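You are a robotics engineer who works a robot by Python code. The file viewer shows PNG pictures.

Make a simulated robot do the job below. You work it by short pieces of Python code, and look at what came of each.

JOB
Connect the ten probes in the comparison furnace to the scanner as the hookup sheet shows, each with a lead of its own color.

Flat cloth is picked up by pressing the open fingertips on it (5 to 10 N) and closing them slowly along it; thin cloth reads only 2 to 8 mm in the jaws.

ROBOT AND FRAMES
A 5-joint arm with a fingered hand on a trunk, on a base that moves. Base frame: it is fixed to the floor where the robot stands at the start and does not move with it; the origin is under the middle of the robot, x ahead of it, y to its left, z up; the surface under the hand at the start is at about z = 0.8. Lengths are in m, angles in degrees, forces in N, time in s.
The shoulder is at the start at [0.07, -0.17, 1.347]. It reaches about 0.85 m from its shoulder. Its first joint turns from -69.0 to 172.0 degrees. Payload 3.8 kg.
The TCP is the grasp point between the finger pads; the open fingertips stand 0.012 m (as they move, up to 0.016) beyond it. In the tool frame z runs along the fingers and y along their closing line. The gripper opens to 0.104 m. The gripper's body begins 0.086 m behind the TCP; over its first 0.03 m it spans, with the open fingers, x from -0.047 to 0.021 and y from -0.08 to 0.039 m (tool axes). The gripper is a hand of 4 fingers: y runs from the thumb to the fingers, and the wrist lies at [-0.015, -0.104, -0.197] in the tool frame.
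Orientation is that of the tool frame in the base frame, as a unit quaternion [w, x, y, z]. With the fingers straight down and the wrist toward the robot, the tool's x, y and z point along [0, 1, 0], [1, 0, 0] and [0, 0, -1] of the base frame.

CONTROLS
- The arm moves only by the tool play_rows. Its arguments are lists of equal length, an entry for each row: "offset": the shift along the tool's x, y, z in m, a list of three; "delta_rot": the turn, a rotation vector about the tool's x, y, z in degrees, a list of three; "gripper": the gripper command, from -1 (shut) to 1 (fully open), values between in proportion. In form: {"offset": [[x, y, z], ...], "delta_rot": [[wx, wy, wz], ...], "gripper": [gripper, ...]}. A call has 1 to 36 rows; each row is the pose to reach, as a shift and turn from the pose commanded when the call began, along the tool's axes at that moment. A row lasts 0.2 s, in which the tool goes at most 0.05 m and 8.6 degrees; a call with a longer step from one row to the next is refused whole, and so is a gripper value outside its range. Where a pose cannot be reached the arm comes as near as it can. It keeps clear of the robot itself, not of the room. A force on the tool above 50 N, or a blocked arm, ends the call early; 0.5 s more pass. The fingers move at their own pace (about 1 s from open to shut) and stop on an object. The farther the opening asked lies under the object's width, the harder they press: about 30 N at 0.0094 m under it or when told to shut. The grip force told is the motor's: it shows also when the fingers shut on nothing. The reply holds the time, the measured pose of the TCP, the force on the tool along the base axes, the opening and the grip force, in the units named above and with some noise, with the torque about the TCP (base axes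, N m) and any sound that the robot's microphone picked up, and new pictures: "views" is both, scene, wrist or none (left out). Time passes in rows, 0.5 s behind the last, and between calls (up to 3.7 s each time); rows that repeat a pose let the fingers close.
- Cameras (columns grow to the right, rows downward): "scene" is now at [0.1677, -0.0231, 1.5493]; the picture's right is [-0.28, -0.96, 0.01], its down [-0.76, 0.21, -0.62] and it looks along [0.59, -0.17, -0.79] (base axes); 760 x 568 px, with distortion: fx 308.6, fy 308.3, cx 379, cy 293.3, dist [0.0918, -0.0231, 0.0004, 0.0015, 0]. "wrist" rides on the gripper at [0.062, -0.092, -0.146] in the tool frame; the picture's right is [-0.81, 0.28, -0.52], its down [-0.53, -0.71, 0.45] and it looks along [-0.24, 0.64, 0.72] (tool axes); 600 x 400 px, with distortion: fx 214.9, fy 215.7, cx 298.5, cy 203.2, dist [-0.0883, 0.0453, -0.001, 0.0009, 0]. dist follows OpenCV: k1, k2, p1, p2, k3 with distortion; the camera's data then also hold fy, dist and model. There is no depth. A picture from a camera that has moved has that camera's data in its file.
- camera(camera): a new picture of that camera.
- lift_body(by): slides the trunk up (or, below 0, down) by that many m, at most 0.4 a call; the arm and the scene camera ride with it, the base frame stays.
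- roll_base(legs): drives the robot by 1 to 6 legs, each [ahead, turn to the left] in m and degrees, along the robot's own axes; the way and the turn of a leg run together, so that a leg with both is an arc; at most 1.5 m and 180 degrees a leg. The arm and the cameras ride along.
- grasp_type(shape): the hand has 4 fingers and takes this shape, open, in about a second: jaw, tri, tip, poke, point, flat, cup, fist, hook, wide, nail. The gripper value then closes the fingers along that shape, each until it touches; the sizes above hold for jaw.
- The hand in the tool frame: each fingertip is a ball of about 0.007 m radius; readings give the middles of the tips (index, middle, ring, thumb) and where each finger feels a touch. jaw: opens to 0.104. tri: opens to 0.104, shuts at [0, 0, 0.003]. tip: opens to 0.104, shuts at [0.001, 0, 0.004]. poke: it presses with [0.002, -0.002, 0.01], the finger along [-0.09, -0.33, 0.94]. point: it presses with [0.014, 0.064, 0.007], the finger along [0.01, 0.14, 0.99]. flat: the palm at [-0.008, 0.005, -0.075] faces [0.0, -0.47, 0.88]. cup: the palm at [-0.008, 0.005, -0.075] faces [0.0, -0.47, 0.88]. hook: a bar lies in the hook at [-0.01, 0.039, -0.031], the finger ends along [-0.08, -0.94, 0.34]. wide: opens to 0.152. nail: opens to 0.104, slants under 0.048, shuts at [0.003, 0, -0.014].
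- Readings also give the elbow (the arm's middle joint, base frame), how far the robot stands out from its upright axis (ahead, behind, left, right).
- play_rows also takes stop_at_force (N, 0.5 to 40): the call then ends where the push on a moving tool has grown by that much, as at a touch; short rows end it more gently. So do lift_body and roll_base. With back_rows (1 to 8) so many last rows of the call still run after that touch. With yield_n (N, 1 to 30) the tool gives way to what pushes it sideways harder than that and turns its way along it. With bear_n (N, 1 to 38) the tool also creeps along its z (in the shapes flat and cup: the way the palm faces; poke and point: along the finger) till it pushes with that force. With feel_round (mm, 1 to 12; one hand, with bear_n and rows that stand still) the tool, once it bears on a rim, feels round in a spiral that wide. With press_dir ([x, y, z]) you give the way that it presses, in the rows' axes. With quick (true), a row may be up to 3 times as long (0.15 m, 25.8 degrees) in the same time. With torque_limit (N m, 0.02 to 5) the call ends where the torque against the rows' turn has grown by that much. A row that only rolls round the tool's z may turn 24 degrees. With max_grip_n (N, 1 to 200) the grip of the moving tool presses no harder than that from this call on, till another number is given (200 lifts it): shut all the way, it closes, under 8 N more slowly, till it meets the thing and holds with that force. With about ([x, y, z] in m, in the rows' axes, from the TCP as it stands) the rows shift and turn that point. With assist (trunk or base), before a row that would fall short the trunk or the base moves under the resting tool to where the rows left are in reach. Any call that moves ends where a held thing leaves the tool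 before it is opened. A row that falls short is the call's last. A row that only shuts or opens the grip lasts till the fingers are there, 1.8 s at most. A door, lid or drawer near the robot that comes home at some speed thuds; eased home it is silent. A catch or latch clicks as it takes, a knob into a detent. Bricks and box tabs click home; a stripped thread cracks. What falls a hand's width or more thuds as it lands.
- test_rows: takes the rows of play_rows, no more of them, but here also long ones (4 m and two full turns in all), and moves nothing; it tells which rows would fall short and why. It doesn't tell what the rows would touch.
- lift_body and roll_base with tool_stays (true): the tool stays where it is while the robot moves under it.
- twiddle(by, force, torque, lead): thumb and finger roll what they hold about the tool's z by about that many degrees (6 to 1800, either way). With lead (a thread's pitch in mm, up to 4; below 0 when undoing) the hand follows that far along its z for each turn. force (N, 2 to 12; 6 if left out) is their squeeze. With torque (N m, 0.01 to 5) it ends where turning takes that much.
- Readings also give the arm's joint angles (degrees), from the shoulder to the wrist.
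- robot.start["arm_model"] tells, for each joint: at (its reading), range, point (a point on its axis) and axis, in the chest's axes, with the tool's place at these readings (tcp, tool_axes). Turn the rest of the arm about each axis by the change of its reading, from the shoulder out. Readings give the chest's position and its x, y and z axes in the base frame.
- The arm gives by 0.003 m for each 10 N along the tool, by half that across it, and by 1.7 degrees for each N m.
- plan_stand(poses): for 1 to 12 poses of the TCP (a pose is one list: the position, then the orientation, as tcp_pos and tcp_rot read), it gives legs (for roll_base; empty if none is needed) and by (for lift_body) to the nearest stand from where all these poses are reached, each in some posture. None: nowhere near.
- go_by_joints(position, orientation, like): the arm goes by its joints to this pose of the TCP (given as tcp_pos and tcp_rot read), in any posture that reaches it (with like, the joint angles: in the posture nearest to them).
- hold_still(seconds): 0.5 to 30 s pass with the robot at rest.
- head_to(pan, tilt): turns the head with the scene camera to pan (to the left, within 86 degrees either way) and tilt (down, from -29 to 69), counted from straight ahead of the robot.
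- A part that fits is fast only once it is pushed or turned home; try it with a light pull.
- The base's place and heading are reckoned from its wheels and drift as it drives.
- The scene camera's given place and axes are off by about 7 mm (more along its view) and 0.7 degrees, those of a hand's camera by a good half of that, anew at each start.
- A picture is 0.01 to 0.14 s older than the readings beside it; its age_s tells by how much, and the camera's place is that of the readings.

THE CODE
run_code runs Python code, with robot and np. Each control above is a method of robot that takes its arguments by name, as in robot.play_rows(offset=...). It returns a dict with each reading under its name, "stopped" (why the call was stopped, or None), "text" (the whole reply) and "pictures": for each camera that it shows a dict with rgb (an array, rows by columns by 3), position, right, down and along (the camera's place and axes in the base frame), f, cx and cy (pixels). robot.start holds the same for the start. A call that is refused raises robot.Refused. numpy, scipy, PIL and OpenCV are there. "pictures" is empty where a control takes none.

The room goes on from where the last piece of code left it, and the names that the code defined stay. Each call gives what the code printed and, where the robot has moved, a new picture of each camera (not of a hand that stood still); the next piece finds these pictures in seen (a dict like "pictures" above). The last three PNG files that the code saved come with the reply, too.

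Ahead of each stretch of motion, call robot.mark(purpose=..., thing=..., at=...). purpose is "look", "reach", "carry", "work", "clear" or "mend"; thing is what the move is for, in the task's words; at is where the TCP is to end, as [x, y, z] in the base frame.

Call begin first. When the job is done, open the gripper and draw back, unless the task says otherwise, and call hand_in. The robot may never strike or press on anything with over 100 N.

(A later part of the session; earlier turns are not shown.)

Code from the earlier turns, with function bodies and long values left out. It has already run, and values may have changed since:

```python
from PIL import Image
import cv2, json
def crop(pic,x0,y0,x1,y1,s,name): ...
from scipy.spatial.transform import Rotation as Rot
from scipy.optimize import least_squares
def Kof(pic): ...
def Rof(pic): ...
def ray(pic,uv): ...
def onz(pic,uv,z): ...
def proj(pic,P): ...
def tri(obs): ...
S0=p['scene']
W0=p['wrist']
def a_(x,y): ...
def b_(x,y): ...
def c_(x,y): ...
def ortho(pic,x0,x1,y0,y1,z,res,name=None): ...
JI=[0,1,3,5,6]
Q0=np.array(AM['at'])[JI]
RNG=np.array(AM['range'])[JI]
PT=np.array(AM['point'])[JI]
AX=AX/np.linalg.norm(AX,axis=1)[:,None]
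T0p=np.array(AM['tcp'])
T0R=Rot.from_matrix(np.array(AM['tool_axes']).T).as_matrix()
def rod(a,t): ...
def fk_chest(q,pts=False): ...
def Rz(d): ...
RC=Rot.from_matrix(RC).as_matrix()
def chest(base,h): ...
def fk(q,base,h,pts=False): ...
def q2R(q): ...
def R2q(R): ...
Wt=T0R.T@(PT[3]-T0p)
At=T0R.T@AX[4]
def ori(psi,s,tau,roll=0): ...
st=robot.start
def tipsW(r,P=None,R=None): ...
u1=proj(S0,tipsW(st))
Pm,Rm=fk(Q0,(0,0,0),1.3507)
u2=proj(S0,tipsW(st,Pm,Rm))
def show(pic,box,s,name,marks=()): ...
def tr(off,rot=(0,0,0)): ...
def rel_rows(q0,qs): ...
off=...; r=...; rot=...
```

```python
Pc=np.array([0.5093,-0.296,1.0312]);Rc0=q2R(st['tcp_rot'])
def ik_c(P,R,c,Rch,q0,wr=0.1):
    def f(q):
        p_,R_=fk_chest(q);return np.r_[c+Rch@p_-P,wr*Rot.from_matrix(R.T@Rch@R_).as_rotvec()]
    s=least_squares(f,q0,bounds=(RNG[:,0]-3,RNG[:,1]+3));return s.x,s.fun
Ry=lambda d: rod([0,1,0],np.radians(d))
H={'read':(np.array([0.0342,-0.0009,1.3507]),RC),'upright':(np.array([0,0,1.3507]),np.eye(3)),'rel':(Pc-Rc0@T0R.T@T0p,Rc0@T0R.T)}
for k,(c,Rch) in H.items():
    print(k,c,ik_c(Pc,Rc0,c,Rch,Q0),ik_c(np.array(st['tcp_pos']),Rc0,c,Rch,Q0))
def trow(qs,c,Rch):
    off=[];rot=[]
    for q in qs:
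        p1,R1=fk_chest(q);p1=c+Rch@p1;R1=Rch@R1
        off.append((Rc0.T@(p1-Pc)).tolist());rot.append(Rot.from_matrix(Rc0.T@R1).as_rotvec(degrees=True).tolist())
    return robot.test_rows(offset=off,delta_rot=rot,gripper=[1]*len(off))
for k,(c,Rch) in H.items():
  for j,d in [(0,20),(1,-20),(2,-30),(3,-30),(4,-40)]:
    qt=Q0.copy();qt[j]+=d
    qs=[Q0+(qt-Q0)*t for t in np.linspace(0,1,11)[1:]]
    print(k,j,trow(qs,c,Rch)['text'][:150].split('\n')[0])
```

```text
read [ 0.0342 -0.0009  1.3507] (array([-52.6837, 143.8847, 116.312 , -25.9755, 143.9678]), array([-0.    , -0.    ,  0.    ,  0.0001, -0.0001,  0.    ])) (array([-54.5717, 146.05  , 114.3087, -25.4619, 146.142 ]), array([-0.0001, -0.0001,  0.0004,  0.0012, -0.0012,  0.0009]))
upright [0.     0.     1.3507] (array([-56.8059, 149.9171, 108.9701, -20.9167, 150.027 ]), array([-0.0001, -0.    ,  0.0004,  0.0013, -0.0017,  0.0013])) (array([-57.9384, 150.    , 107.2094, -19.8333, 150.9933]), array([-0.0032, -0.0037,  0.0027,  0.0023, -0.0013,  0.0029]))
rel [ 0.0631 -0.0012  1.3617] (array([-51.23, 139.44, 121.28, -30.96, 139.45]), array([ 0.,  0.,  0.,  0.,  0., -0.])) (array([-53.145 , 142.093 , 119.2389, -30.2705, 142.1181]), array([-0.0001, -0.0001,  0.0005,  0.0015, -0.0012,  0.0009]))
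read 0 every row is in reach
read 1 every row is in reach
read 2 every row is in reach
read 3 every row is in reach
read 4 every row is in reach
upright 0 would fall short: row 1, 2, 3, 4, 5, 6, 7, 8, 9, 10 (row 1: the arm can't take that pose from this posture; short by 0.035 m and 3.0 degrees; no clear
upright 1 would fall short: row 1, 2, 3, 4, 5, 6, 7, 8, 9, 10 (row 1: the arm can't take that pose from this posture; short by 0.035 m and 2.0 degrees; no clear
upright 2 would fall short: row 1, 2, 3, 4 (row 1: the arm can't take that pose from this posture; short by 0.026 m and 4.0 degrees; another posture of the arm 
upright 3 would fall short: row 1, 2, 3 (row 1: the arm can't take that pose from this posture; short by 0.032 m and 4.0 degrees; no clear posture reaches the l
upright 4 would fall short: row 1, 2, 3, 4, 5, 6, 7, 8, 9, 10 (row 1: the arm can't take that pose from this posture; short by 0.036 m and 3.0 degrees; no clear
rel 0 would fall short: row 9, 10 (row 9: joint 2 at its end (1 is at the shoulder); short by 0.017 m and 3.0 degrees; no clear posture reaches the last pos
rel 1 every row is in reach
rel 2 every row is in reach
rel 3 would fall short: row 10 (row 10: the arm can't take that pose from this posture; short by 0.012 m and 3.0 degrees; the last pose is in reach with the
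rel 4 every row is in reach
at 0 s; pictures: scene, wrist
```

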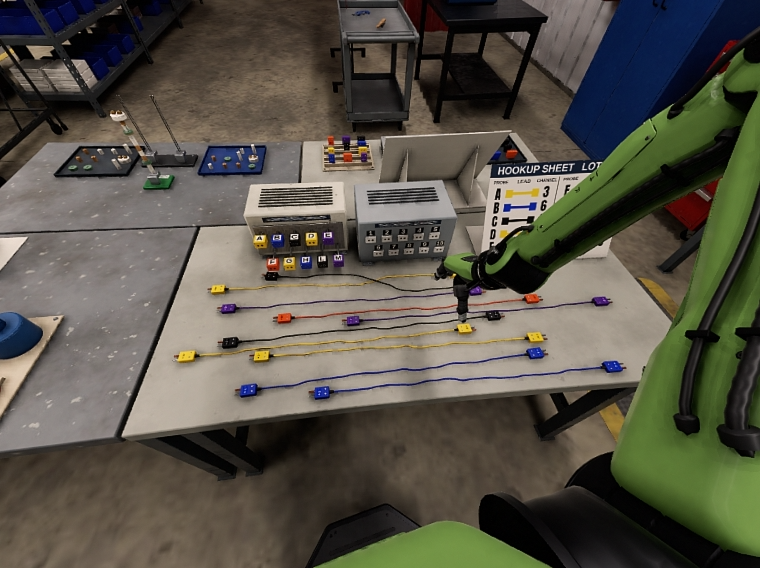

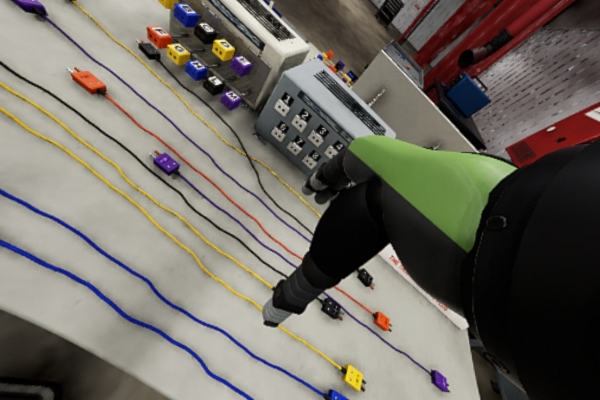

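```python
# nominal (upright) arm frame: origin under robot, shoulder height hs
Sx,Sy=0.0704,-0.1692
def _z():
    p_,R_,P=fk_chest(np.zeros(5),True);return p_,R_,P
pz,Rzz,Pz=_z()
RCn=Ry(1.44)
Sc=Pz[1];Ez=RCn@(Pz[2]-Sc);Fz=RCn@(Pz[3]-Pz[2]);Az=RCn@Rzz@At
print(Ez,Fz,Az)
def shoulder(base,hs): return np.array([base[0],base[1],0])+Rz(base[2])@np.array([Sx,Sy,hs])
def fkn(q,base,hs,pts=False,lean=0):
    Rb=Rz(base[2]);o=fk_chest(q,True);M=Rb@Ry(lean)@RCn
    S=np.array([base[0],base[1],0])+Rb@(np.array([0.15,0,0])+Ry(lean)@np.array([Sx-0.15,Sy,hs]))
    return (S+M@(o[0]-Sc),M@o[1],[S+M@(x-Sc) for x in o[2]]) if pts else (S+M@(o[0]-Sc),M@o[1])
print(fkn(Q0,(0,0,0),1.3466,lean=1.44),fkn([-52.6837,143.8847,116.312,-25.9755,143.9678],(0,0,0),1.3466))
L2=np.linalg.norm(Fz);f0=np.degrees(np.arctan2(Fz[0],-Fz[2]))
wrap=lambda a:(np.asarray(a)+180)%360-180
HS=np.arange(0.85,1.49,0.004)
def ikh(P,R,base,margin=0,HS=HS):
    Rb=Rz(base[2]);Pl=Rb.T@(P-np.array([base[0],base[1],0]));Rl=Rb.T@R
    W=Pl+Rl@Wt;a=Rl@At;out=[]
    def geo(h,s1,s2):
        D=W-np.c_[np.full(len(h),Sx),np.full(len(h),Sy),h]
        n=np.cross(D,a);n=s1*n/np.linalg.norm(n,axis=1)[:,None]   # local y of upper arm
        j=np.cross([0,1,0],n);j=s2*j/np.linalg.norm(j,axis=1)[:,None] # local x
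        k=np.cross(j,n)
        F=D-(Ez[0]*j+Ez[2]*k)
        return np.linalg.norm(F,axis=1)-L2,n,j,k,F
    for s1 in (1,-1):
        for s2 in (1,-1):
            g=geo(HS,s1,s2)[0]
            for i in np.where((g[:-1]*g[1:]<0)&(abs(g[:-1]-g[1:])<0.05))[0]:
                h=HS[i]+(HS[i+1]-HS[i])*g[i]/(g[i]-g[i+1])
                _,n,j,k,F=[x[0] for x in geo(np.array([h]),s1,s2)]
                q1=np.degrees(np.arctan2(j[2],j[0]));k0=np.cross(j,[0,1,0])
                q2=np.degrees(np.arctan2(-n@k0,n[1]))
                af=np.degrees(np.arctan2(F@j,-F@k));q4=wrap(af-f0)
                aa=np.degrees(np.arctan2(a@j,-a@k));q6=wrap(aa-q4)
                yl=Rl[:,0];q7=np.degrees(np.arctan2(np.cross(n,yl)@a,n@yl))
                q=np.array([q1,q2,q4,q6,q7])
                if q[0]<-180+10: q[0]+=360
                m=min((q-RNG[:,0]).min(),(RNG[:,1]-q).min())
                if m>margin: out.append((h,q,m,abs(g[i]-g[i+1])/0.004))
    return out
print(ikh(Pc,Rc0,(0,0,0)))
for qq in ([20,40,70,-30,60],[60,10,50,20,-50]):
    P_,R_=fkn(qq,(0.1,0.1,10),1.2);print(ikh(P_,R_,(0.1,0.1,10),-100))
```

```text
[ 0.0296 -0.0001 -0.3395] [-0.0297 -0.0001 -0.2835] [ 0.0001 -0.0002 -1.    ]
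(array([ 0.5146, -0.295 ,  1.023 ]), array([[-0.0021,  1.    ,  0.0015],
       [ 1.    ,  0.0021,  0.0027],
       [ 0.0027,  0.0015, -1.    ]])) (array([ 0.5094, -0.2952,  1.0312]), array([[-0.001 ,  1.    ,  0.0007],
       [ 1.    ,  0.001 ,  0.0033],
       [ 0.0033,  0.0007, -1.    ]]))
[(np.float64(1.3463767931448234), array([-52.5868, 143.614 , 116.2757, -25.8613, 143.6964]), np.float64(3.385985899528862), np.float64(0.9097467131989612))]
[(np.float64(1.0058023485368606), array([121.6236,  43.9071, -65.3972,  20.6342,  -2.4968]), np.float64(-67.39718413129742), np.float64(1.3445647788818265)), (np.float64(1.2272603669298772), array([-147.3369,  145.3839,  -43.257 ,   13.3436, -129.372 ]), np.float64(-81.33685950708829), np.float64(1.5800836095492403)), (np.float64(1.3396202746677333), array([-119.1864,  150.3278,   28.3133,  -34.2341, -145.0035]), np.float64(-53.18635500008888), np.float64(0.9407774158416843)), (np.float64(1.045084605890203), array([-50.7101, 129.991 ,  85.8245, -35.8175, 169.2269]), np.float64(2.773134279999425), np.float64(1.5502217399381568)), (np.float64(1.2002029317734717), array([ 20.0186,  39.9971,  69.9497, -29.9529,  59.9697]), np.float64(62.9970685996097), np.float64(2.01672777808741)), (np.float64(1.3175726719915029), array([ 57.4188,  29.8911, -18.4038,  27.2712,  36.6967]), np.float64(-20.403751479562175), np.float64(1.1951085161803903))]
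[(np.float64(1.2014984472870691), array([ 59.9077,  10.0029,  49.8919,  20.208 , -50.0082]), np.float64(33.00288683411999), np.float64(0.3334329232235894)), (np.float64(1.3486440691030495), array([ 62.9132,   8.7519,  13.6924,  53.4419, -51.3512]), np.float64(11.6923644728831), np.float64(0.3186335497076115))]
at 0 s; pictures: none, as the robot has not moved
```

```python
try:
    import matplotlib; print('mpl')
except Exception as e: print(e)
import time
def best(P,R,base,margin=4):
    sol=[]
    for h,q,m,g in ikh(P,R,base,margin):
        _,_,pts=fkn(q,base,h,True)
        if pts[2][2]<0.92: continue
        sol.append((h,q,m,g))
    return sol
t0=time.time()
xs=np.arange(0.85,0.24,-0.04);ys=np.arange(0.4,-0.85,-0.04)
tiles=[]
for s,psis in (('A',[90,45,0,-45,-90]),('B',[90,45,0,-45,-90])):
  for tau in (15,35,55):
    row=[]
    for psi in psis:
        R=ori(psi,s,tau);im=np.zeros((len(xs),len(ys),3),np.uint8)+40
        for i,x in enumerate(xs):
            for j,y in enumerate(ys):
                so=best(np.array([x,y,0.83]),R,(0,0,0))
                if so:
                    h=max(a[0] for a in so)
                    im[i,j]=cv2.applyColorMap(np.uint8([[np.clip((h-0.9)/0.58,0,1)*255]]),cv2.COLORMAP_JET)[0,0,::-1]
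        im=cv2.resize(im,None,fx=9,fy=9,interpolation=cv2.INTER_NEAREST)
        cv2.line(im,(int(10.5*9),0),(int(10.5*9),200),(255,255,255),1);cv2.line(im,(0,int((0.25/0.04+.5)*9)),(400,int((0.25/0.04+.5)*9)),(255,255,255),1)
        cv2.putText(im,f'{s} t{tau} psi{psi}',(2,14),0,0.5,(255,255,255),1)
        row.append(np.pad(im,((2,2),(2,2),(0,0))))
    tiles.append(np.hstack(row))
Image.fromarray(np.vstack(tiles)).save('a.png');print(time.time()-t0)
```

```text
No module named 'matplotlib'
25.17992615699768
at 0 s; pictures: a.png
```

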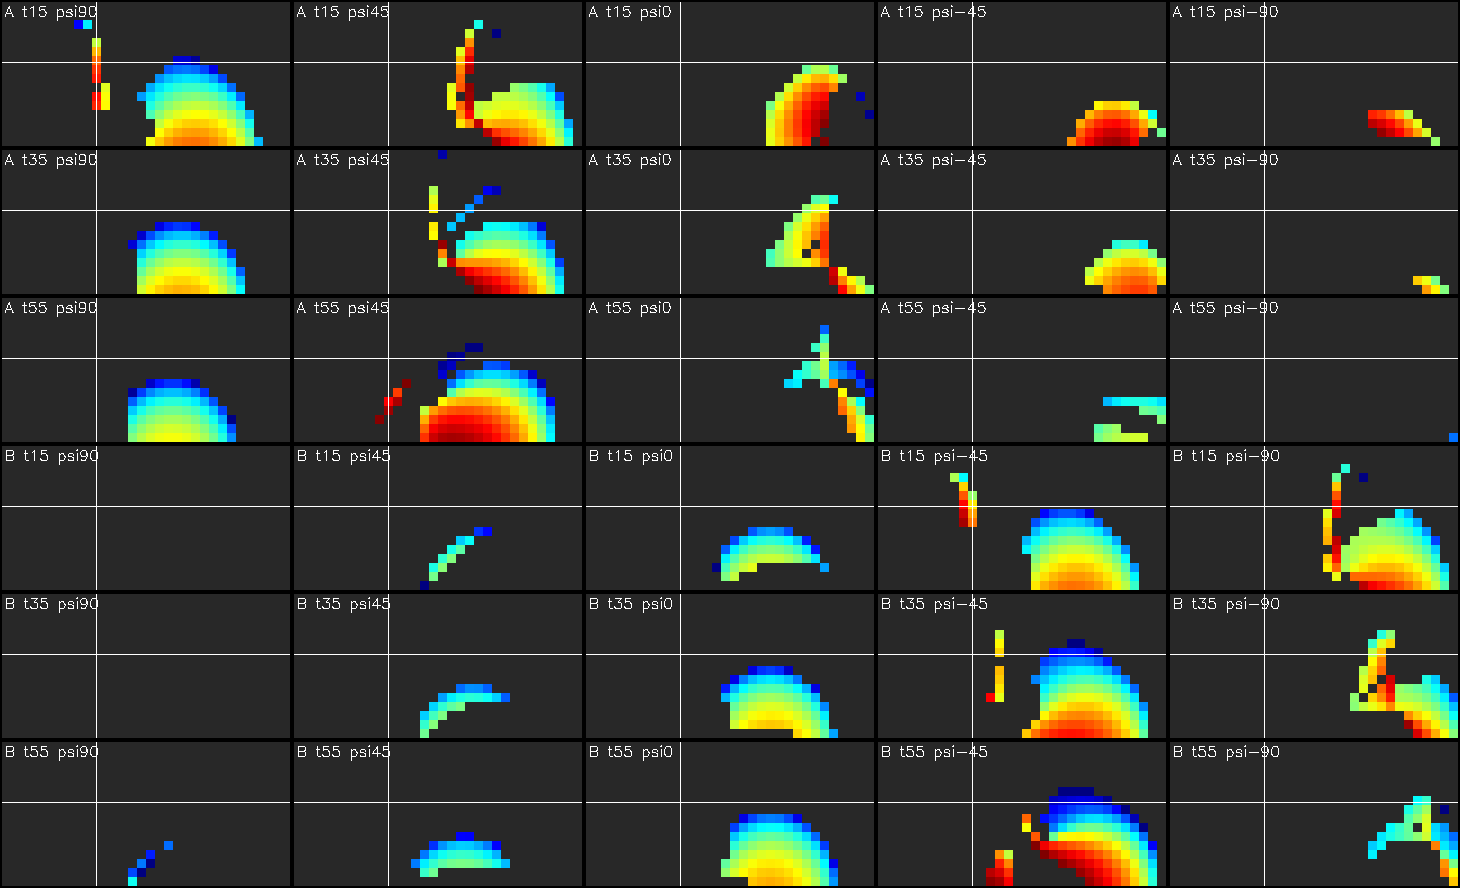

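```python
def jac(q,base,hs):
    Rb=Rz(base[2]);M=Rb@RCn;R=np.eye(3);t=np.zeros(3);ax=[];pt=[]
    for i in range(5):
        pt.append(R@PT[i]+t);ax.append(R@AX[i])
        Ri=rod(AX[i],np.radians(q[i]-Q0[i]));t=R@(PT[i]-Ri@PT[i])+t;R=R@Ri
    p_=R@T0p+t
    return np.array([np.r_[M@np.cross(a,p_-x),M@a] for a,x in zip(ax,pt)]).T
def normal(q,base,hs):
    U,s,_=np.linalg.svd(jac(q,base,hs));return U[:,5],s[-1]
def rot_per(q,base,hs,d,L=0.02):
    n,s=normal(q,base,hs);return -np.degrees((n[:3]@d)*L*n[3:]/(n[3:]@n[3:])),s
dus=np.arange(0.88,0.29,-0.04);dvs=np.arange(0.7,-0.7,-0.04)
def tile(s,tau,psi,th,z,mode):
    R=ori(psi,s,tau);im=np.zeros((len(dus),len(dvs),3),np.uint8)+40
    for i,x in enumerate(dus):
        for j,y in enumerate(dvs):
            if np.hypot(x,y)>1.05: continue
            so=best(np.array([x,y,z]),R,(0,0,th),6)
            so=[a for a in so if a[0]>0.98]
            if so:
                if mode=='h': v=(max(a[0] for a in so)-0.9)/0.58
                else: v=min(np.linalg.norm(rot_per(a[1],(0,0,th),a[0],np.array([1,0,0]))[0]) for a in so)/5
                im[i,j]=cv2.applyColorMap(np.uint8([[np.clip(v,0,1)*255]]),cv2.COLORMAP_JET)[0,0,::-1]
    im=cv2.resize(im,None,fx=7,fy=7,interpolation=cv2.INTER_NEAREST)
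    cv2.line(im,(int(18*7),0),(int(18*7),200),(255,255,255),1);k=int(((0.88-0.72)/0.04+.5)*7);cv2.line(im,(0,k),(400,k),(255,255,255),1)
    cv2.putText(im,f'{s} t{tau} psi{psi} th{th}',(2,100),0,0.4,(255,255,255),1)
    return np.pad(im,((2,2),(2,2),(0,0)))
ths=[15,30,45,60,75,90]
Image.fromarray(np.vstack([np.hstack([tile(s,tau,0,th,0.87,'r') for th in ths]) for s in 'AB' for tau in (20,35,50)])).save('a.png')
Image.fromarray(np.vstack([np.hstack([tile(s,tau,psi,th,0.81,'h') for th in ths]) for s,psi in (('A',90),('B',90),('B',-90)) for tau in (20,35,50)])).save('b.png')
print('feet',onz(S0,[(228,477),(252,476),(545,438)],0)@Rz(-10))
print('base',onz(S0,[(308,565),(328,525),(385,504),(420,528)],0.25))
```

```text
feet [[ 0.4612  0.6065  0.    ]
 [ 0.4519  0.5083  0.    ]
 [ 0.4707 -0.7934  0.    ]]
base [[ 0.1881  0.1892  0.25  ]
 [ 0.2632  0.1152  0.25  ]
 [ 0.2633 -0.08    0.25  ]
 [ 0.1735 -0.172   0.25  ]]
at 0 s; pictures: a.png, b.png
```

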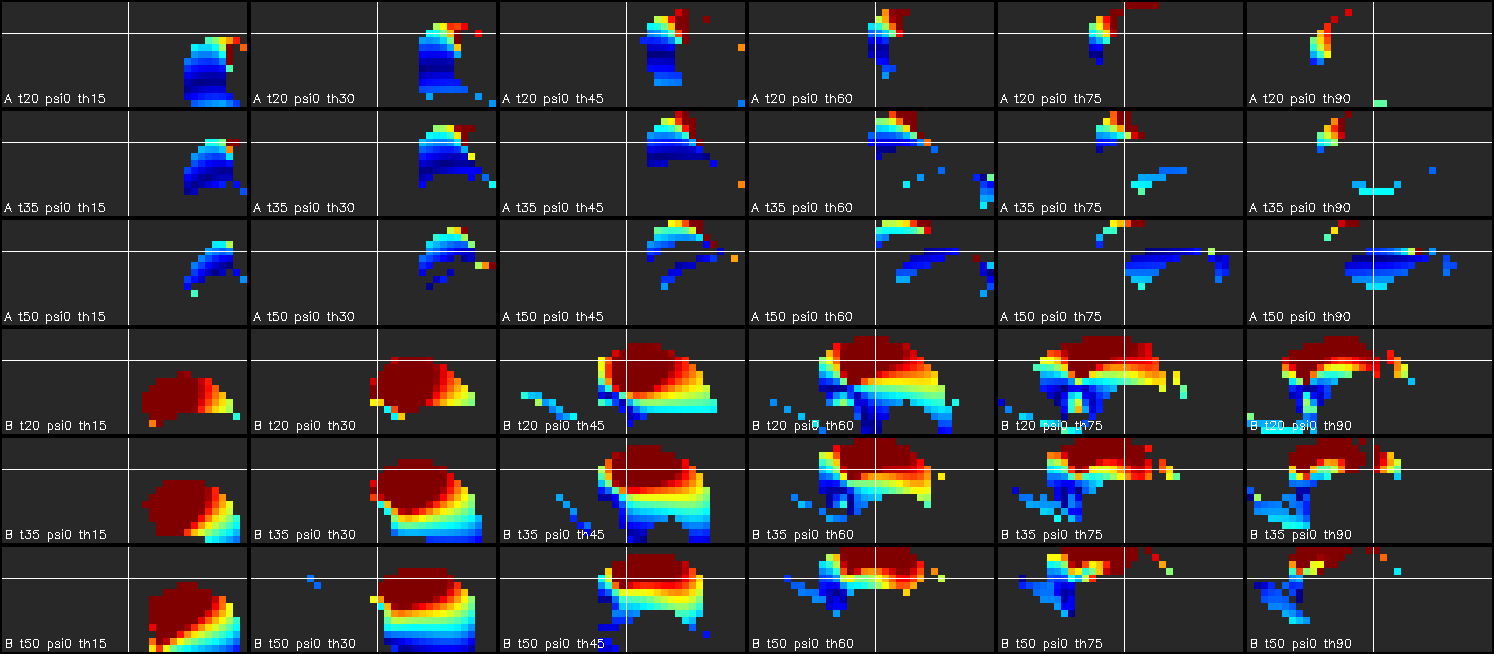

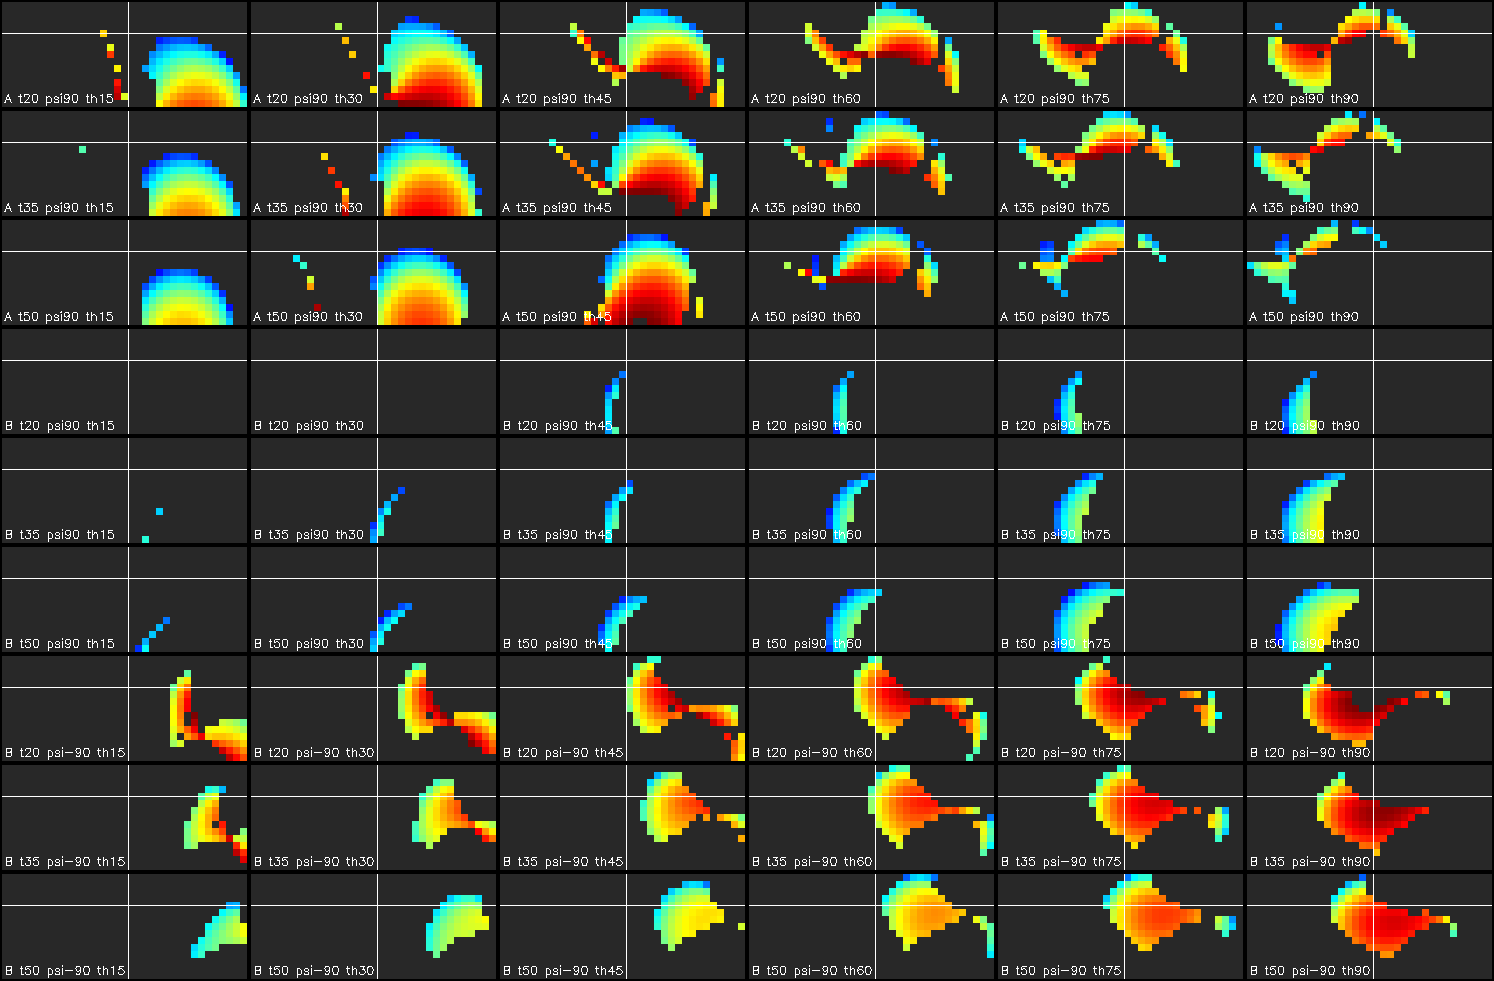

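```python
def lst(s,tau,psi,th,du,dv,z):
    R=ori(psi,s,tau)
    for h,q,m,g in best(np.array([du,dv,z]),R,(0,0,th),3):
        _,_,pts=fkn(q,(0,0,th),h,True);rr,sv=rot_per(q,(0,0,th),h,np.array([1,0,0]));n,_=normal(q,(0,0,th),h)
        rz=rot_per(q,(0,0,th),h,np.array([0,0,1]))[0]
        print(f'{s} t{tau} psi{psi} th{th} du{du:.2f} dv{dv:.2f}: h={h:.3f} q={np.round(q).astype(int)} elbow={np.round(pts[2],2)} rot_u={np.round(rr,1)} rot_z={np.linalg.norm(rz):.1f} sv={sv:.3f}')
for th in (40,55):
  for du in (0.68,0.74):
    for dv in (-0.1,-0.2,-0.3,-0.4): lst('A',35,0,th,du,dv,0.85)
for du,dv in ((0.68,0),(0.6,-0.05),(0.55,-0.25),(0.5,-0.1),(0.45,-0.2),(0.36,-0.2),(0.34,-0.35)): lst('A',35,90,45,du,dv,0.81)
for th in (70,85):
  for du in (0.68,0.74):
    for dv in (0.2,0.3,0.4,0.5): lst('B',35,0,th,du,dv,0.85)
for du,dv in ((0.68,0.2),(0.6,0.2),(0.55,0.05),(0.53,-0.15),(0.5,0.2),(0.45,0.1),(0.38,0.1)): lst('B',35,-90,85,du,dv,0.81)
```

```text
A t35 psi0 th40 du0.68 dv-0.20: h=1.256 q=[ -5  49  95 -94 145] elbow=[ 0.33 -0.27  1.03] rot_u=[0.5 0.3 0.2] rot_z=1.6 sv=0.171
A t35 psi0 th40 du0.68 dv-0.30: h=1.347 q=[-12  49  74 -69 150] elbow=[ 0.32 -0.29  1.12] rot_u=[0.4 0.3 0. ] rot_z=1.9 sv=0.135
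A t35 psi0 th40 du0.68 dv-0.40: h=1.392 q=[ -9  49  49 -45 148] elbow=[ 0.32 -0.29  1.17] rot_u=[0.4 0.3 0. ] rot_z=2.0 sv=0.089
A t35 psi0 th40 du0.74 dv-0.20: h=1.218 q=[  7  50  85 -92 136] elbow=[ 0.37 -0.25  1.  ] rot_u=[1.1 0.4 0.5] rot_z=1.3 sv=0.165
A t35 psi0 th40 du0.74 dv-0.30: h=1.322 q=[  1  49  63 -65 140] elbow=[ 0.35 -0.26  1.1 ] rot_u=[1.  0.5 0.3] rot_z=1.8 sv=0.125
A t35 psi0 th40 du0.74 dv-0.40: h=1.362 q=[  8  50  33 -40 135] elbow=[ 0.37 -0.24  1.15] rot_u=[1.8 0.9 0.5] rot_z=2.6 sv=0.077
A t35 psi0 th55 du0.68 dv-0.10: h=1.328 q=[-11  46  86 -91 160] elbow=[ 0.37 -0.19  1.09] rot_u=[0.1 0.1 0. ] rot_z=1.8 sv=0.164
A t35 psi0 th55 du0.68 dv-0.20: h=1.400 q=[-18  46  68 -70 164] elbow=[ 0.35 -0.22  1.17] rot_u=[ 0.1  0.1 -0. ] rot_z=2.1 sv=0.132
A t35 psi0 th55 du0.68 dv-0.30: h=1.436 q=[-18  46  48 -49 165] elbow=[ 0.35 -0.22  1.2 ] rot_u=[ 0.1  0.1 -0. ] rot_z=2.2 sv=0.092
A t35 psi0 th55 du0.68 dv-0.40: h=1.433 q=[ -6  47  11 -20 156] elbow=[ 0.38 -0.18  1.2 ] rot_u=[ 22.4 -19.5  32.5] rot_z=50.2 sv=0.039
A t35 psi0 th55 du0.74 dv-0.10: h=1.313 q=[ -1  48  73 -86 152] elbow=[ 0.4  -0.16  1.08] rot_u=[0.7 0.4 0.1] rot_z=1.8 sv=0.153
A t35 psi0 th55 du0.74 dv-0.20: h=1.388 q=[ -5  47  53 -63 155] elbow=[ 0.39 -0.18  1.15] rot_u=[0.7 0.6 0.1] rot_z=2.2 sv=0.117
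A t35 psi0 th55 du0.74 dv-0.30: h=1.415 q=[ -1  48  27 -39 152] elbow=[ 0.4  -0.16  1.19] rot_u=[1.9 1.3 0.2] rot_z=3.5 sv=0.075
A t35 psi90 th45 du0.68 dv0.00: h=1.157 q=[-41  93  98 -14 148] elbow=[ 0.43 -0.28  1.15] rot_u=[-23.8  17.7 -11.3] rot_z=42.8 sv=0.179
A t35 psi90 th45 du0.60 dv-0.05: h=1.273 q=[-38  64  96 -13 119] elbow=[ 0.34 -0.33  1.14] rot_u=[ 1.2 -2.7 -0.9] rot_z=3.0 sv=0.181
A t35 psi90 th45 du0.55 dv-0.25: h=1.383 q=[-36  49  51  31 104] elbow=[ 0.28 -0.33  1.19] rot_u=[-0.8 -1.8 -1.7] rot_z=3.1 sv=0.176
A t35 psi90 th45 du0.50 dv-0.10: h=1.421 q=[-33  37  74   6  91] elbow=[ 0.23 -0.3   1.18] rot_u=[-0.1 -1.2 -1. ] rot_z=1.4 sv=0.167
A t35 psi90 th45 du0.45 dv-0.20: h=1.468 q=[-32  34  49  31  88] elbow=[ 0.21 -0.29  1.21] rot_u=[-0.5 -1.  -1. ] rot_z=2.2 sv=0.150
A t35 psi90 th45 du0.34 dv-0.35: h=1.435 q=[-32  32   9  70  86] elbow=[ 0.21 -0.29  1.18] rot_u=[-0.4  0.2 -0.1] rot_z=3.9 sv=0.142
B t35 psi0 th70 du0.68 dv0.20: h=1.249 q=[-41  85  95 -18  47] elbow=[ 0.5  -0.1   1.21] rot_u=[ 2.8 -0.1  1.5] rot_z=7.3 sv=0.158
B t35 psi0 th70 du0.68 dv0.30: h=1.163 q=[-48 114  97 -21  77] elbow=[0.52 0.02 1.23] rot_u=[-1.2  0.5 -0.4] rot_z=4.7 sv=0.150
B t35 psi0 th70 du0.68 dv0.40: h=1.119 q=[-56 136  85 -14  99] elbow=[0.48 0.13 1.23] rot_u=[-0.9 -0.1 -0.7] rot_z=1.9 sv=0.153
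B t35 psi0 th70 du0.74 dv0.20: h=1.217 q=[-43  92  84  -7  55] elbow=[ 0.51 -0.08  1.21] rot_u=[19.9 -0.1 12.7] rot_z=35.5 sv=0.188
B t35 psi0 th70 du0.74 dv0.30: h=1.137 q=[-48 115  83  -8  78] elbow=[0.52 0.02 1.21] rot_u=[-2.5  0.5 -1.3] rot_z=4.6 sv=0.174
B t35 psi0 th70 du0.74 dv0.40: h=1.074 q=[-55 134  71   1  98] elbow=[0.48 0.12 1.19] rot_u=[-1.3 -0.4 -1.2] rot_z=1.9 sv=0.158
B t35 psi0 th85 du0.68 dv0.20: h=1.449 q=[-21  47  50   7  15] elbow=[ 0.42 -0.02  1.22] rot_u=[ 1.1 -1.7 -0.7] rot_z=1.3 sv=0.127
B t35 psi0 th85 du0.68 dv0.30: h=1.292 q=[-39  76  83 -18  47] elbow=[ 0.5  -0.    1.21] rot_u=[ 1.5 -0.6  0.5] rot_z=2.9 sv=0.140
B t35 psi0 th85 du0.68 dv0.40: h=1.200 q=[-53 106  84 -19  81] elbow=[0.51 0.12 1.23] rot_u=[-1.7  0.6 -0.7] rot_z=5.7 sv=0.135
B t35 psi0 th85 du0.74 dv0.20: h=1.362 q=[-32  62  56   6  32] elbow=[ 0.47 -0.03  1.21] rot_u=[ 2.  -2.2 -0.5] rot_z=2.3 sv=0.159
B t35 psi0 th85 du0.74 dv0.30: h=1.254 q=[-43  84  73  -6  56] elbow=[0.51 0.02 1.21] rot_u=[ 4.8 -2.   1.5] rot_z=7.4 sv=0.171
B t35 psi0 th85 du0.74 dv0.40: h=1.170 q=[-53 107  71  -6  82] elbow=[0.51 0.12 1.21] rot_u=[-3.6  0.2 -2.3] rot_z=6.3 sv=0.163
B t35 psi-90 th85 du0.68 dv0.20: h=1.319 q=[  5  46  56 -83  59] elbow=[0.42 0.09 1.09] rot_u=[0.5 0.4 0.1] rot_z=1.9 sv=0.143
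B t35 psi-90 th85 du0.60 dv0.20: h=1.321 q=[ -4  43  76 -97  66] elbow=[0.41 0.05 1.07] rot_u=[-0.3 -0.3  0. ] rot_z=1.7 sv=0.159
B t35 psi-90 th85 du0.55 dv0.05: h=1.402 q=[-29  40  82 -84  83] elbow=[ 0.38 -0.06  1.16] rot_u=[-0.4 -0.9  0.4] rot_z=1.9 sv=0.152
B t35 psi-90 th85 du0.53 dv-0.15: h=1.387 q=[-60  43  88 -67 104] elbow=[ 0.39 -0.16  1.24] rot_u=[ 0.1 -1.   0.8] rot_z=1.4 sv=0.144
at 0 s; pictures: none, as the robot has not moved
```

```python
def brief(r):
    print({k:r[k] for k in r if k not in ('text','pictures')})
robot.mark(purpose='reach',thing='plugs of the leads',at=[0.45,-0.45,1.0])
r=robot.grasp_type(shape='tip');print(r['text'])
for qt in ([-40,80,105,-15,125],[-35,70,105,-10,120],[-30,64,100,-10,119],[-30,75,100,-13,119]):
    P_,R_,pts=fkn(qt,(0,0,0),1.3466,True,lean=1.44);print(qt,P_,np.round(R_[:,2],2),pts[2],proj(S0,[pts[2],pts[3],P_]).round())
```

```text
clock: 0.9
tcp_pos: [0.5151, -0.2929, 1.0251]
tcp_rot: [-0.002, 0.707, 0.708, 0.002]
wrist_force: [0.0, -0.1, 0.3]
ft_torque: [-0.02, 0.01, 0.02]
grip_width: 0.1028
finger_force: 0.0
shape: tip
fingertips: [[0.0009, 0.0587, 0.0028], [-0.0092, -0.0044, -0.0416], [-0.025, -0.0069, -0.0496], [0.0004, -0.0593, 0.0017]]
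joint angles: [-51.1, 139.9, 0.0, 121.5, 0.0, -31.0, 140.0]
elbow: [0.2918, -0.3873, 1.4886]
trunk travel left (down, up): [-0.8, 0.14]
robot x, y, heading: [-0.0004, 0.0013, 0.1]
stands out: [0.581, 0.271, 0.309, 0.465]
chest position: [0.0344, -0.0009, 1.3507]
chest axes: [[0.9997, -0.0002, -0.0252], [0.0002, 1.0, 0.0003], [0.0252, -0.0003, 0.9997]]
head pan, tilt: [-16.0, 50.5]
[-40, 80, 105, -15, 125] [ 0.4593 -0.4241  0.9474] [ 0.32  0.43 -0.85] [ 0.0874 -0.5036  1.2845] [[984. 446.]
 [621. 344.]
 [511. 322.]]
[-35, 70, 105, -10, 120] [ 0.4663 -0.3917  0.9498] [ 0.4   0.53 -0.75] [ 0.0591 -0.4883  1.2373] [[954. 506.]
 [610. 357.]
 [497. 322.]]
[-30, 64, 100, -10, 119] [ 0.4829 -0.419   0.9433] [ 0.5   0.49 -0.71] [ 0.0519 -0.4744  1.2059] [[921. 531.]
 [607. 358.]
 [503. 315.]]
[-30, 75, 100, -13, 119] [ 0.5087 -0.4538  0.983 ] [ 0.46  0.38 -0.8 ] [ 0.0837 -0.4972  1.2579] [[962. 468.]
 [623. 325.]
 [517. 293.]]
at 1 s; pictures: scene, wrist
```

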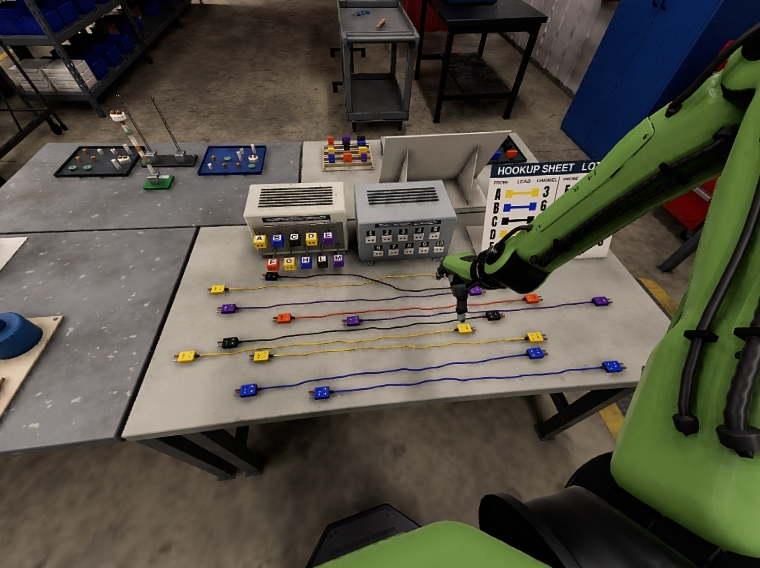

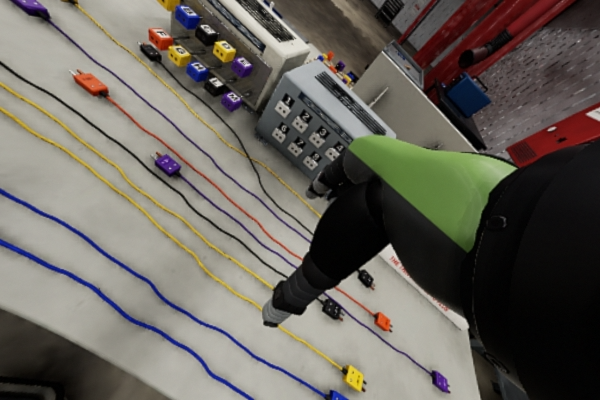

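```python
LAST=r;LOG=[]
def upd(r):
    global LAST
    if 'tcp_pos' in r: LAST=r;LOG.append({k:v for k,v in r.items() if k!='pictures'})
    return r
FT='fingertips at the last pose, as now bent (base frame)'
def get_cmd():
    f=lambda o:np.array(robot.test_rows(offset=[o],delta_rot=[[0,0,0]],gripper=[1])[FT]).mean(0)
    c0=f([0,0,0]);X=f([2,0,0])-c0;Y=f([0,2,0])-c0
    X/=np.linalg.norm(X);Y/=np.linalg.norm(Y);R=Rot.from_matrix(np.array([X,Y,np.cross(X,Y)]).T).as_matrix()
    return c0-R@np.array(LAST['fingertips']).mean(0),R
def chest_now():
    return np.array(LAST['chest position']),Rot.from_matrix(np.array(LAST['chest axes']).T).as_matrix()
def qread(r=None): return np.array((r or LAST)['joint angles'])[JI]
def meas(r=None): r=r or LAST;return np.array(r['tcp_pos']),q2R(r['tcp_rot'])
def state():
    P,R=get_cmd();c,Rch=chest_now();q,res=ik_c(P,R,c,Rch,np.clip(qread(),RNG[:,0]-2,RNG[:,1]+2))
    return dict(P=P,R=R,c=c,Rch=Rch,q=q,res=res)
def poses_of(qs,S):
    out=[]
    for q in qs:
        p1,R1=fk_chest(q);out.append((S['c']+S['Rch']@p1,S['Rch']@R1))
    return out
def rows_of(poses,S):
    return [(S['R'].T@(P-S['P'])).tolist() for P,R in poses],[Rot.from_matrix(S['R'].T@R).as_rotvec(degrees=True).tolist() for P,R in poses]
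from scipy.interpolate import PchipInterpolator,CubicSpline
def timed(qfun,vmax=0.04,wmax=7.0,qmax=7.0,ease=True):
    ts=np.linspace(0,1,201);qs=np.array([qfun(t) for t in ts]);ps=[fk_chest(q) for q in qs]
    d=[max(np.linalg.norm(ps[i+1][0]-ps[i][0])/vmax,np.degrees(Rot.from_matrix(ps[i][1].T@ps[i+1][1]).magnitude())/wmax,abs(qs[i+1]-qs[i]).max()/qmax,1e-9) for i in range(200)]
    s=np.r_[0,np.cumsum(d)];L=s[-1]
    if ease and L>1.5:
        n=int(np.ceil(L+1.6));w=np.ones(n);w[0]=0.45;w[-1]=0.3;w[-2]=min(w[-2],0.7)
    else: n=max(1,int(np.ceil(L)));w=np.ones(n)
    ss=np.cumsum(w)/w.sum()*L
    return [qfun(np.interp(x,s,ts)) for x in ss]
S=state();print(S)
qt=np.array([-30,75,100,-13,119.])
qs=timed(lambda t:S['q']+(qt-S['q'])*t);ps=poses_of(qs,S);print(np.array([p_[0] for p_ in ps]))
off,rot=rows_of(ps,S)
t=robot.test_rows(offset=off,delta_rot=rot,gripper=[1]*len(off));print(t['text'])
```

```text
Traceback (most recent call last):
  File "code13", line 37, in <module>
    S=state();print(S)
  File "code13", line 18, in state
    P,R=get_cmd();c,Rch=chest_now();q,res=ik_c(P,R,c,Rch,np.clip(qread(),RNG[:,0]-2,RNG[:,1]+2))
        ~~~~~~~^^
  File "code13", line 10, in get_cmd
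    c0=f([0,0,0]);X=f([2,0,0])-c0;Y=f([0,2,0])-c0
                    ~^^^^^^^^^
  File "code13", line 9, in <lambda>
    f=lambda o:np.array(robot.test_rows(offset=[o],delta_rot=[[0,0,0]],gripper=[1])[FT]).mean(0)
                        ~~~~~~~~~~~~~~~^^^^^^^^^^^^^^^^^^^^^^^^^^^^^^^^^^^^^^^^^^^^
Refused: 2 is not a number from -1.5 to 1.5
at 1 s; pictures: scene, wrist
```

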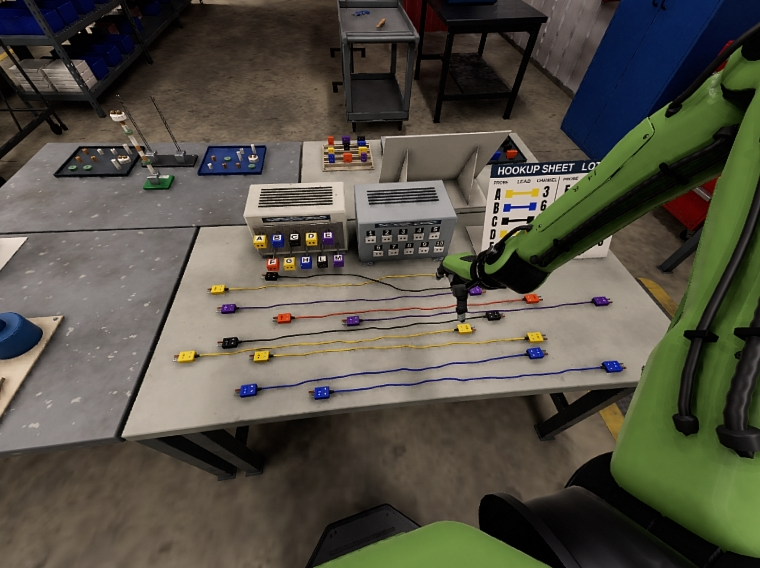

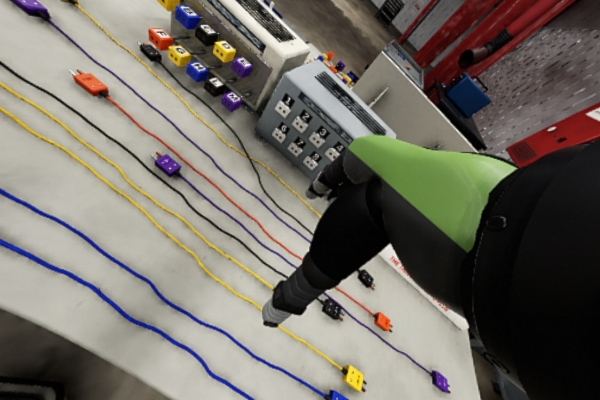

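```python
def get_cmd():
    f=lambda o:np.array(robot.test_rows(offset=[o],delta_rot=[[0,0,0]],gripper=[1])[FT]).mean(0)
    c0=f([0,0,0]);X=f([1.2,0,0])-c0;Y=f([0,1.2,0])-c0
    X/=np.linalg.norm(X);Y/=np.linalg.norm(Y);R=Rot.from_matrix(np.array([X,Y,np.cross(X,Y)]).T).as_matrix()
    return c0-R@np.array(LAST['fingertips']).mean(0),R
t0=time.time();S=state();print(S,time.time()-t0)
qt=np.array([-30,75,100,-13,119.])
qs=timed(lambda t:S['q']+(qt-S['q'])*t);ps=poses_of(qs,S);print(np.array([p_[0] for p_ in ps]))
off,rot=rows_of(ps,S)
t=robot.test_rows(offset=off,delta_rot=rot,gripper=[1]*len(off));print(t['text'])
```

```text
{'P': array([ 0.509 , -0.2965,  1.0311]), 'R': array([[-0.001 ,  1.    ,  0.0017],
       [ 1.    ,  0.001 ,  0.0019],
       [ 0.0019,  0.0017, -1.    ]]), 'c': array([ 0.0344, -0.0009,  1.3507]), 'Rch': array([[ 0.9997,  0.0002,  0.0252],
       [-0.0002,  1.    , -0.0003],
       [-0.0252,  0.0003,  0.9997]]), 'q': array([-52.6682, 143.7448, 116.4197, -26.1636, 143.7558]), 'res': array([ 0.,  0., -0., -0.,  0., -0.])} 1.0240082740783691
[[ 0.5119 -0.3075  1.0351]
 [ 0.5164 -0.3317  1.0424]
 [ 0.5182 -0.3551  1.0475]
 [ 0.5177 -0.3771  1.0499]
 [ 0.5153 -0.3973  1.0497]
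 [ 0.5112 -0.4151  1.0466]
 [ 0.506  -0.4302  1.0406]
 [ 0.5003 -0.4421  1.0319]
 [ 0.4943 -0.4504  1.0206]
 [ 0.4887 -0.4547  1.0071]
 [ 0.4852 -0.4552  0.9965]
 [ 0.4839 -0.4547  0.9917]]
every row is in reach
fingertips at the last pose, as now bent (base frame): [[0.532, -0.487, 1.002], [0.458, -0.475, 1.019], [0.445, -0.487, 1.016], [0.439, -0.419, 0.978]]
at 1 s; pictures: scene, wrist
```

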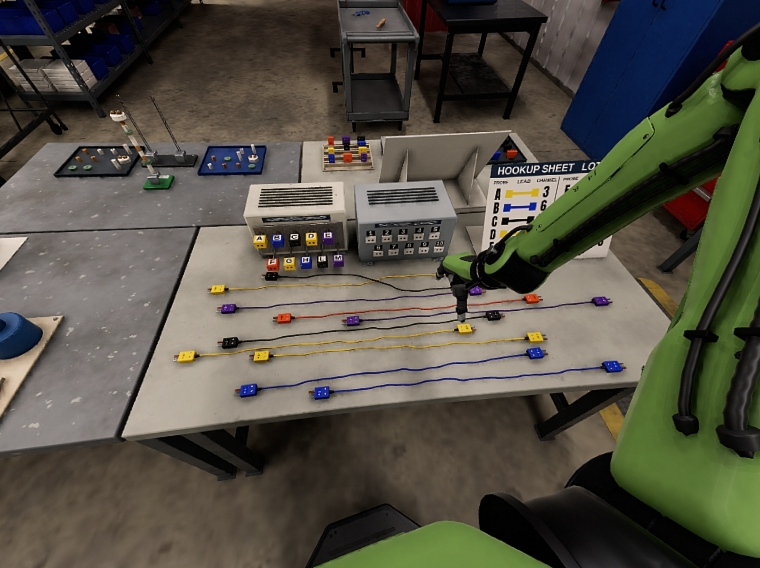

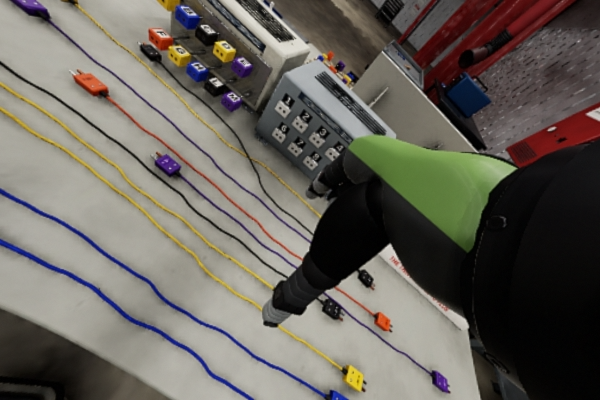

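```python
SHOTS=[]
def snap(cam,n=3,tag=''):
    ps=[robot.camera(camera=cam)['pictures'][cam] for _ in range(n)]
    d=dict(ps[-1]);d['rgb']=np.clip(np.mean([np.asarray(x['rgb'],float) for x in ps],0)+0.5,0,255).astype(np.uint8)
    for k in ('position','right','down','along'): d[k]=np.mean([x[k] for x in ps],0)
    d['spread']=np.std([x['position'] for x in ps],0);d['cam']=cam;d['tag']=tag;d['read']={k:v for k,v in LAST.items() if k!='pictures'}
    d['id']=len(SHOTS);SHOTS.append(d);return d
t0=time.time();s0=snap('scene',4);w0=snap('wrist',4);print(time.time()-t0,s0['position'],s0['spread'],w0['position'],w0['spread'])
GR=-0.1
r=upd(robot.play_rows(offset=off,delta_rot=rot,gripper=list(np.linspace(1,GR,len(off)))));print(r['text'])
s1=snap('scene',4);w1=snap('wrist',4)
S=state();print(S)
show(s1,(470,150,630,270),9,'a.png');
```

```text
3.649871826171875 [ 0.1679 -0.023   1.5493] [0. 0. 0.] [ 0.4224 -0.2321  1.1709] [0. 0. 0.]
clock: 2.6
tcp_pos: [0.5322, -0.3923, 1.0376]
tcp_rot: [-0.01, 0.784, 0.606, 0.136]
wrist_force: [-0.5, 0.3, -0.3]
ft_torque: [-0.03, 0.01, 0.04]
grip_width: 0.0738
finger_force: 0.0
shape: tip
fingertips: [[-0.0007, 0.0405, 0.005], [-0.009, -0.0043, -0.0481], [-0.0252, -0.0067, -0.0556], [-0.0011, -0.0426, 0.004]]
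joint angles: [-41.6, 110.3, 0.0, 112.0, 0.0, -23.0, 129.0]
elbow: [0.1706, -0.4907, 1.4152]
out of reach, approached as far as the arm can: row 6 (row 6: the arm can't take that pose from this posture; short by 0.018 m and 5.0 degrees)
joints allow a turn about the tool's z of: [0.0, 0.0]
trunk travel left (down, up): [-0.8, 0.14]
robot x, y, heading: [-0.0004, 0.0013, 0.1]
stands out: [0.583, 0.271, 0.309, 0.561]
chest position: [0.0344, 0.0005, 1.3507]
chest axes: [[0.9997, -0.0001, -0.0257], [0.0001, 1.0, -0.0003], [0.0257, 0.0003, 0.9997]]
head pan, tilt: [-16.0, 50.5]
{'P': array([ 0.5142, -0.3976,  1.0525]), 'R': array([[ 0.2312,  0.9518,  0.2017],
       [ 0.9468, -0.2678,  0.1783],
       [ 0.2237,  0.1498, -0.9631]]), 'c': array([0.0344, 0.0005, 1.3507]), 'Rch': array([[ 0.9997,  0.0001,  0.0257],
       [-0.0001,  1.    ,  0.0003],
       [-0.0257, -0.0003,  0.9997]]), 'q': array([-42.2025, 113.1853, 109.4958, -20.3941, 131.9082]), 'res': array([ 0.0008,  0.0003, -0.0009, -0.0013,  0.0007, -0.0006])}
at 3 s; pictures: scene, wrist, a.png
```

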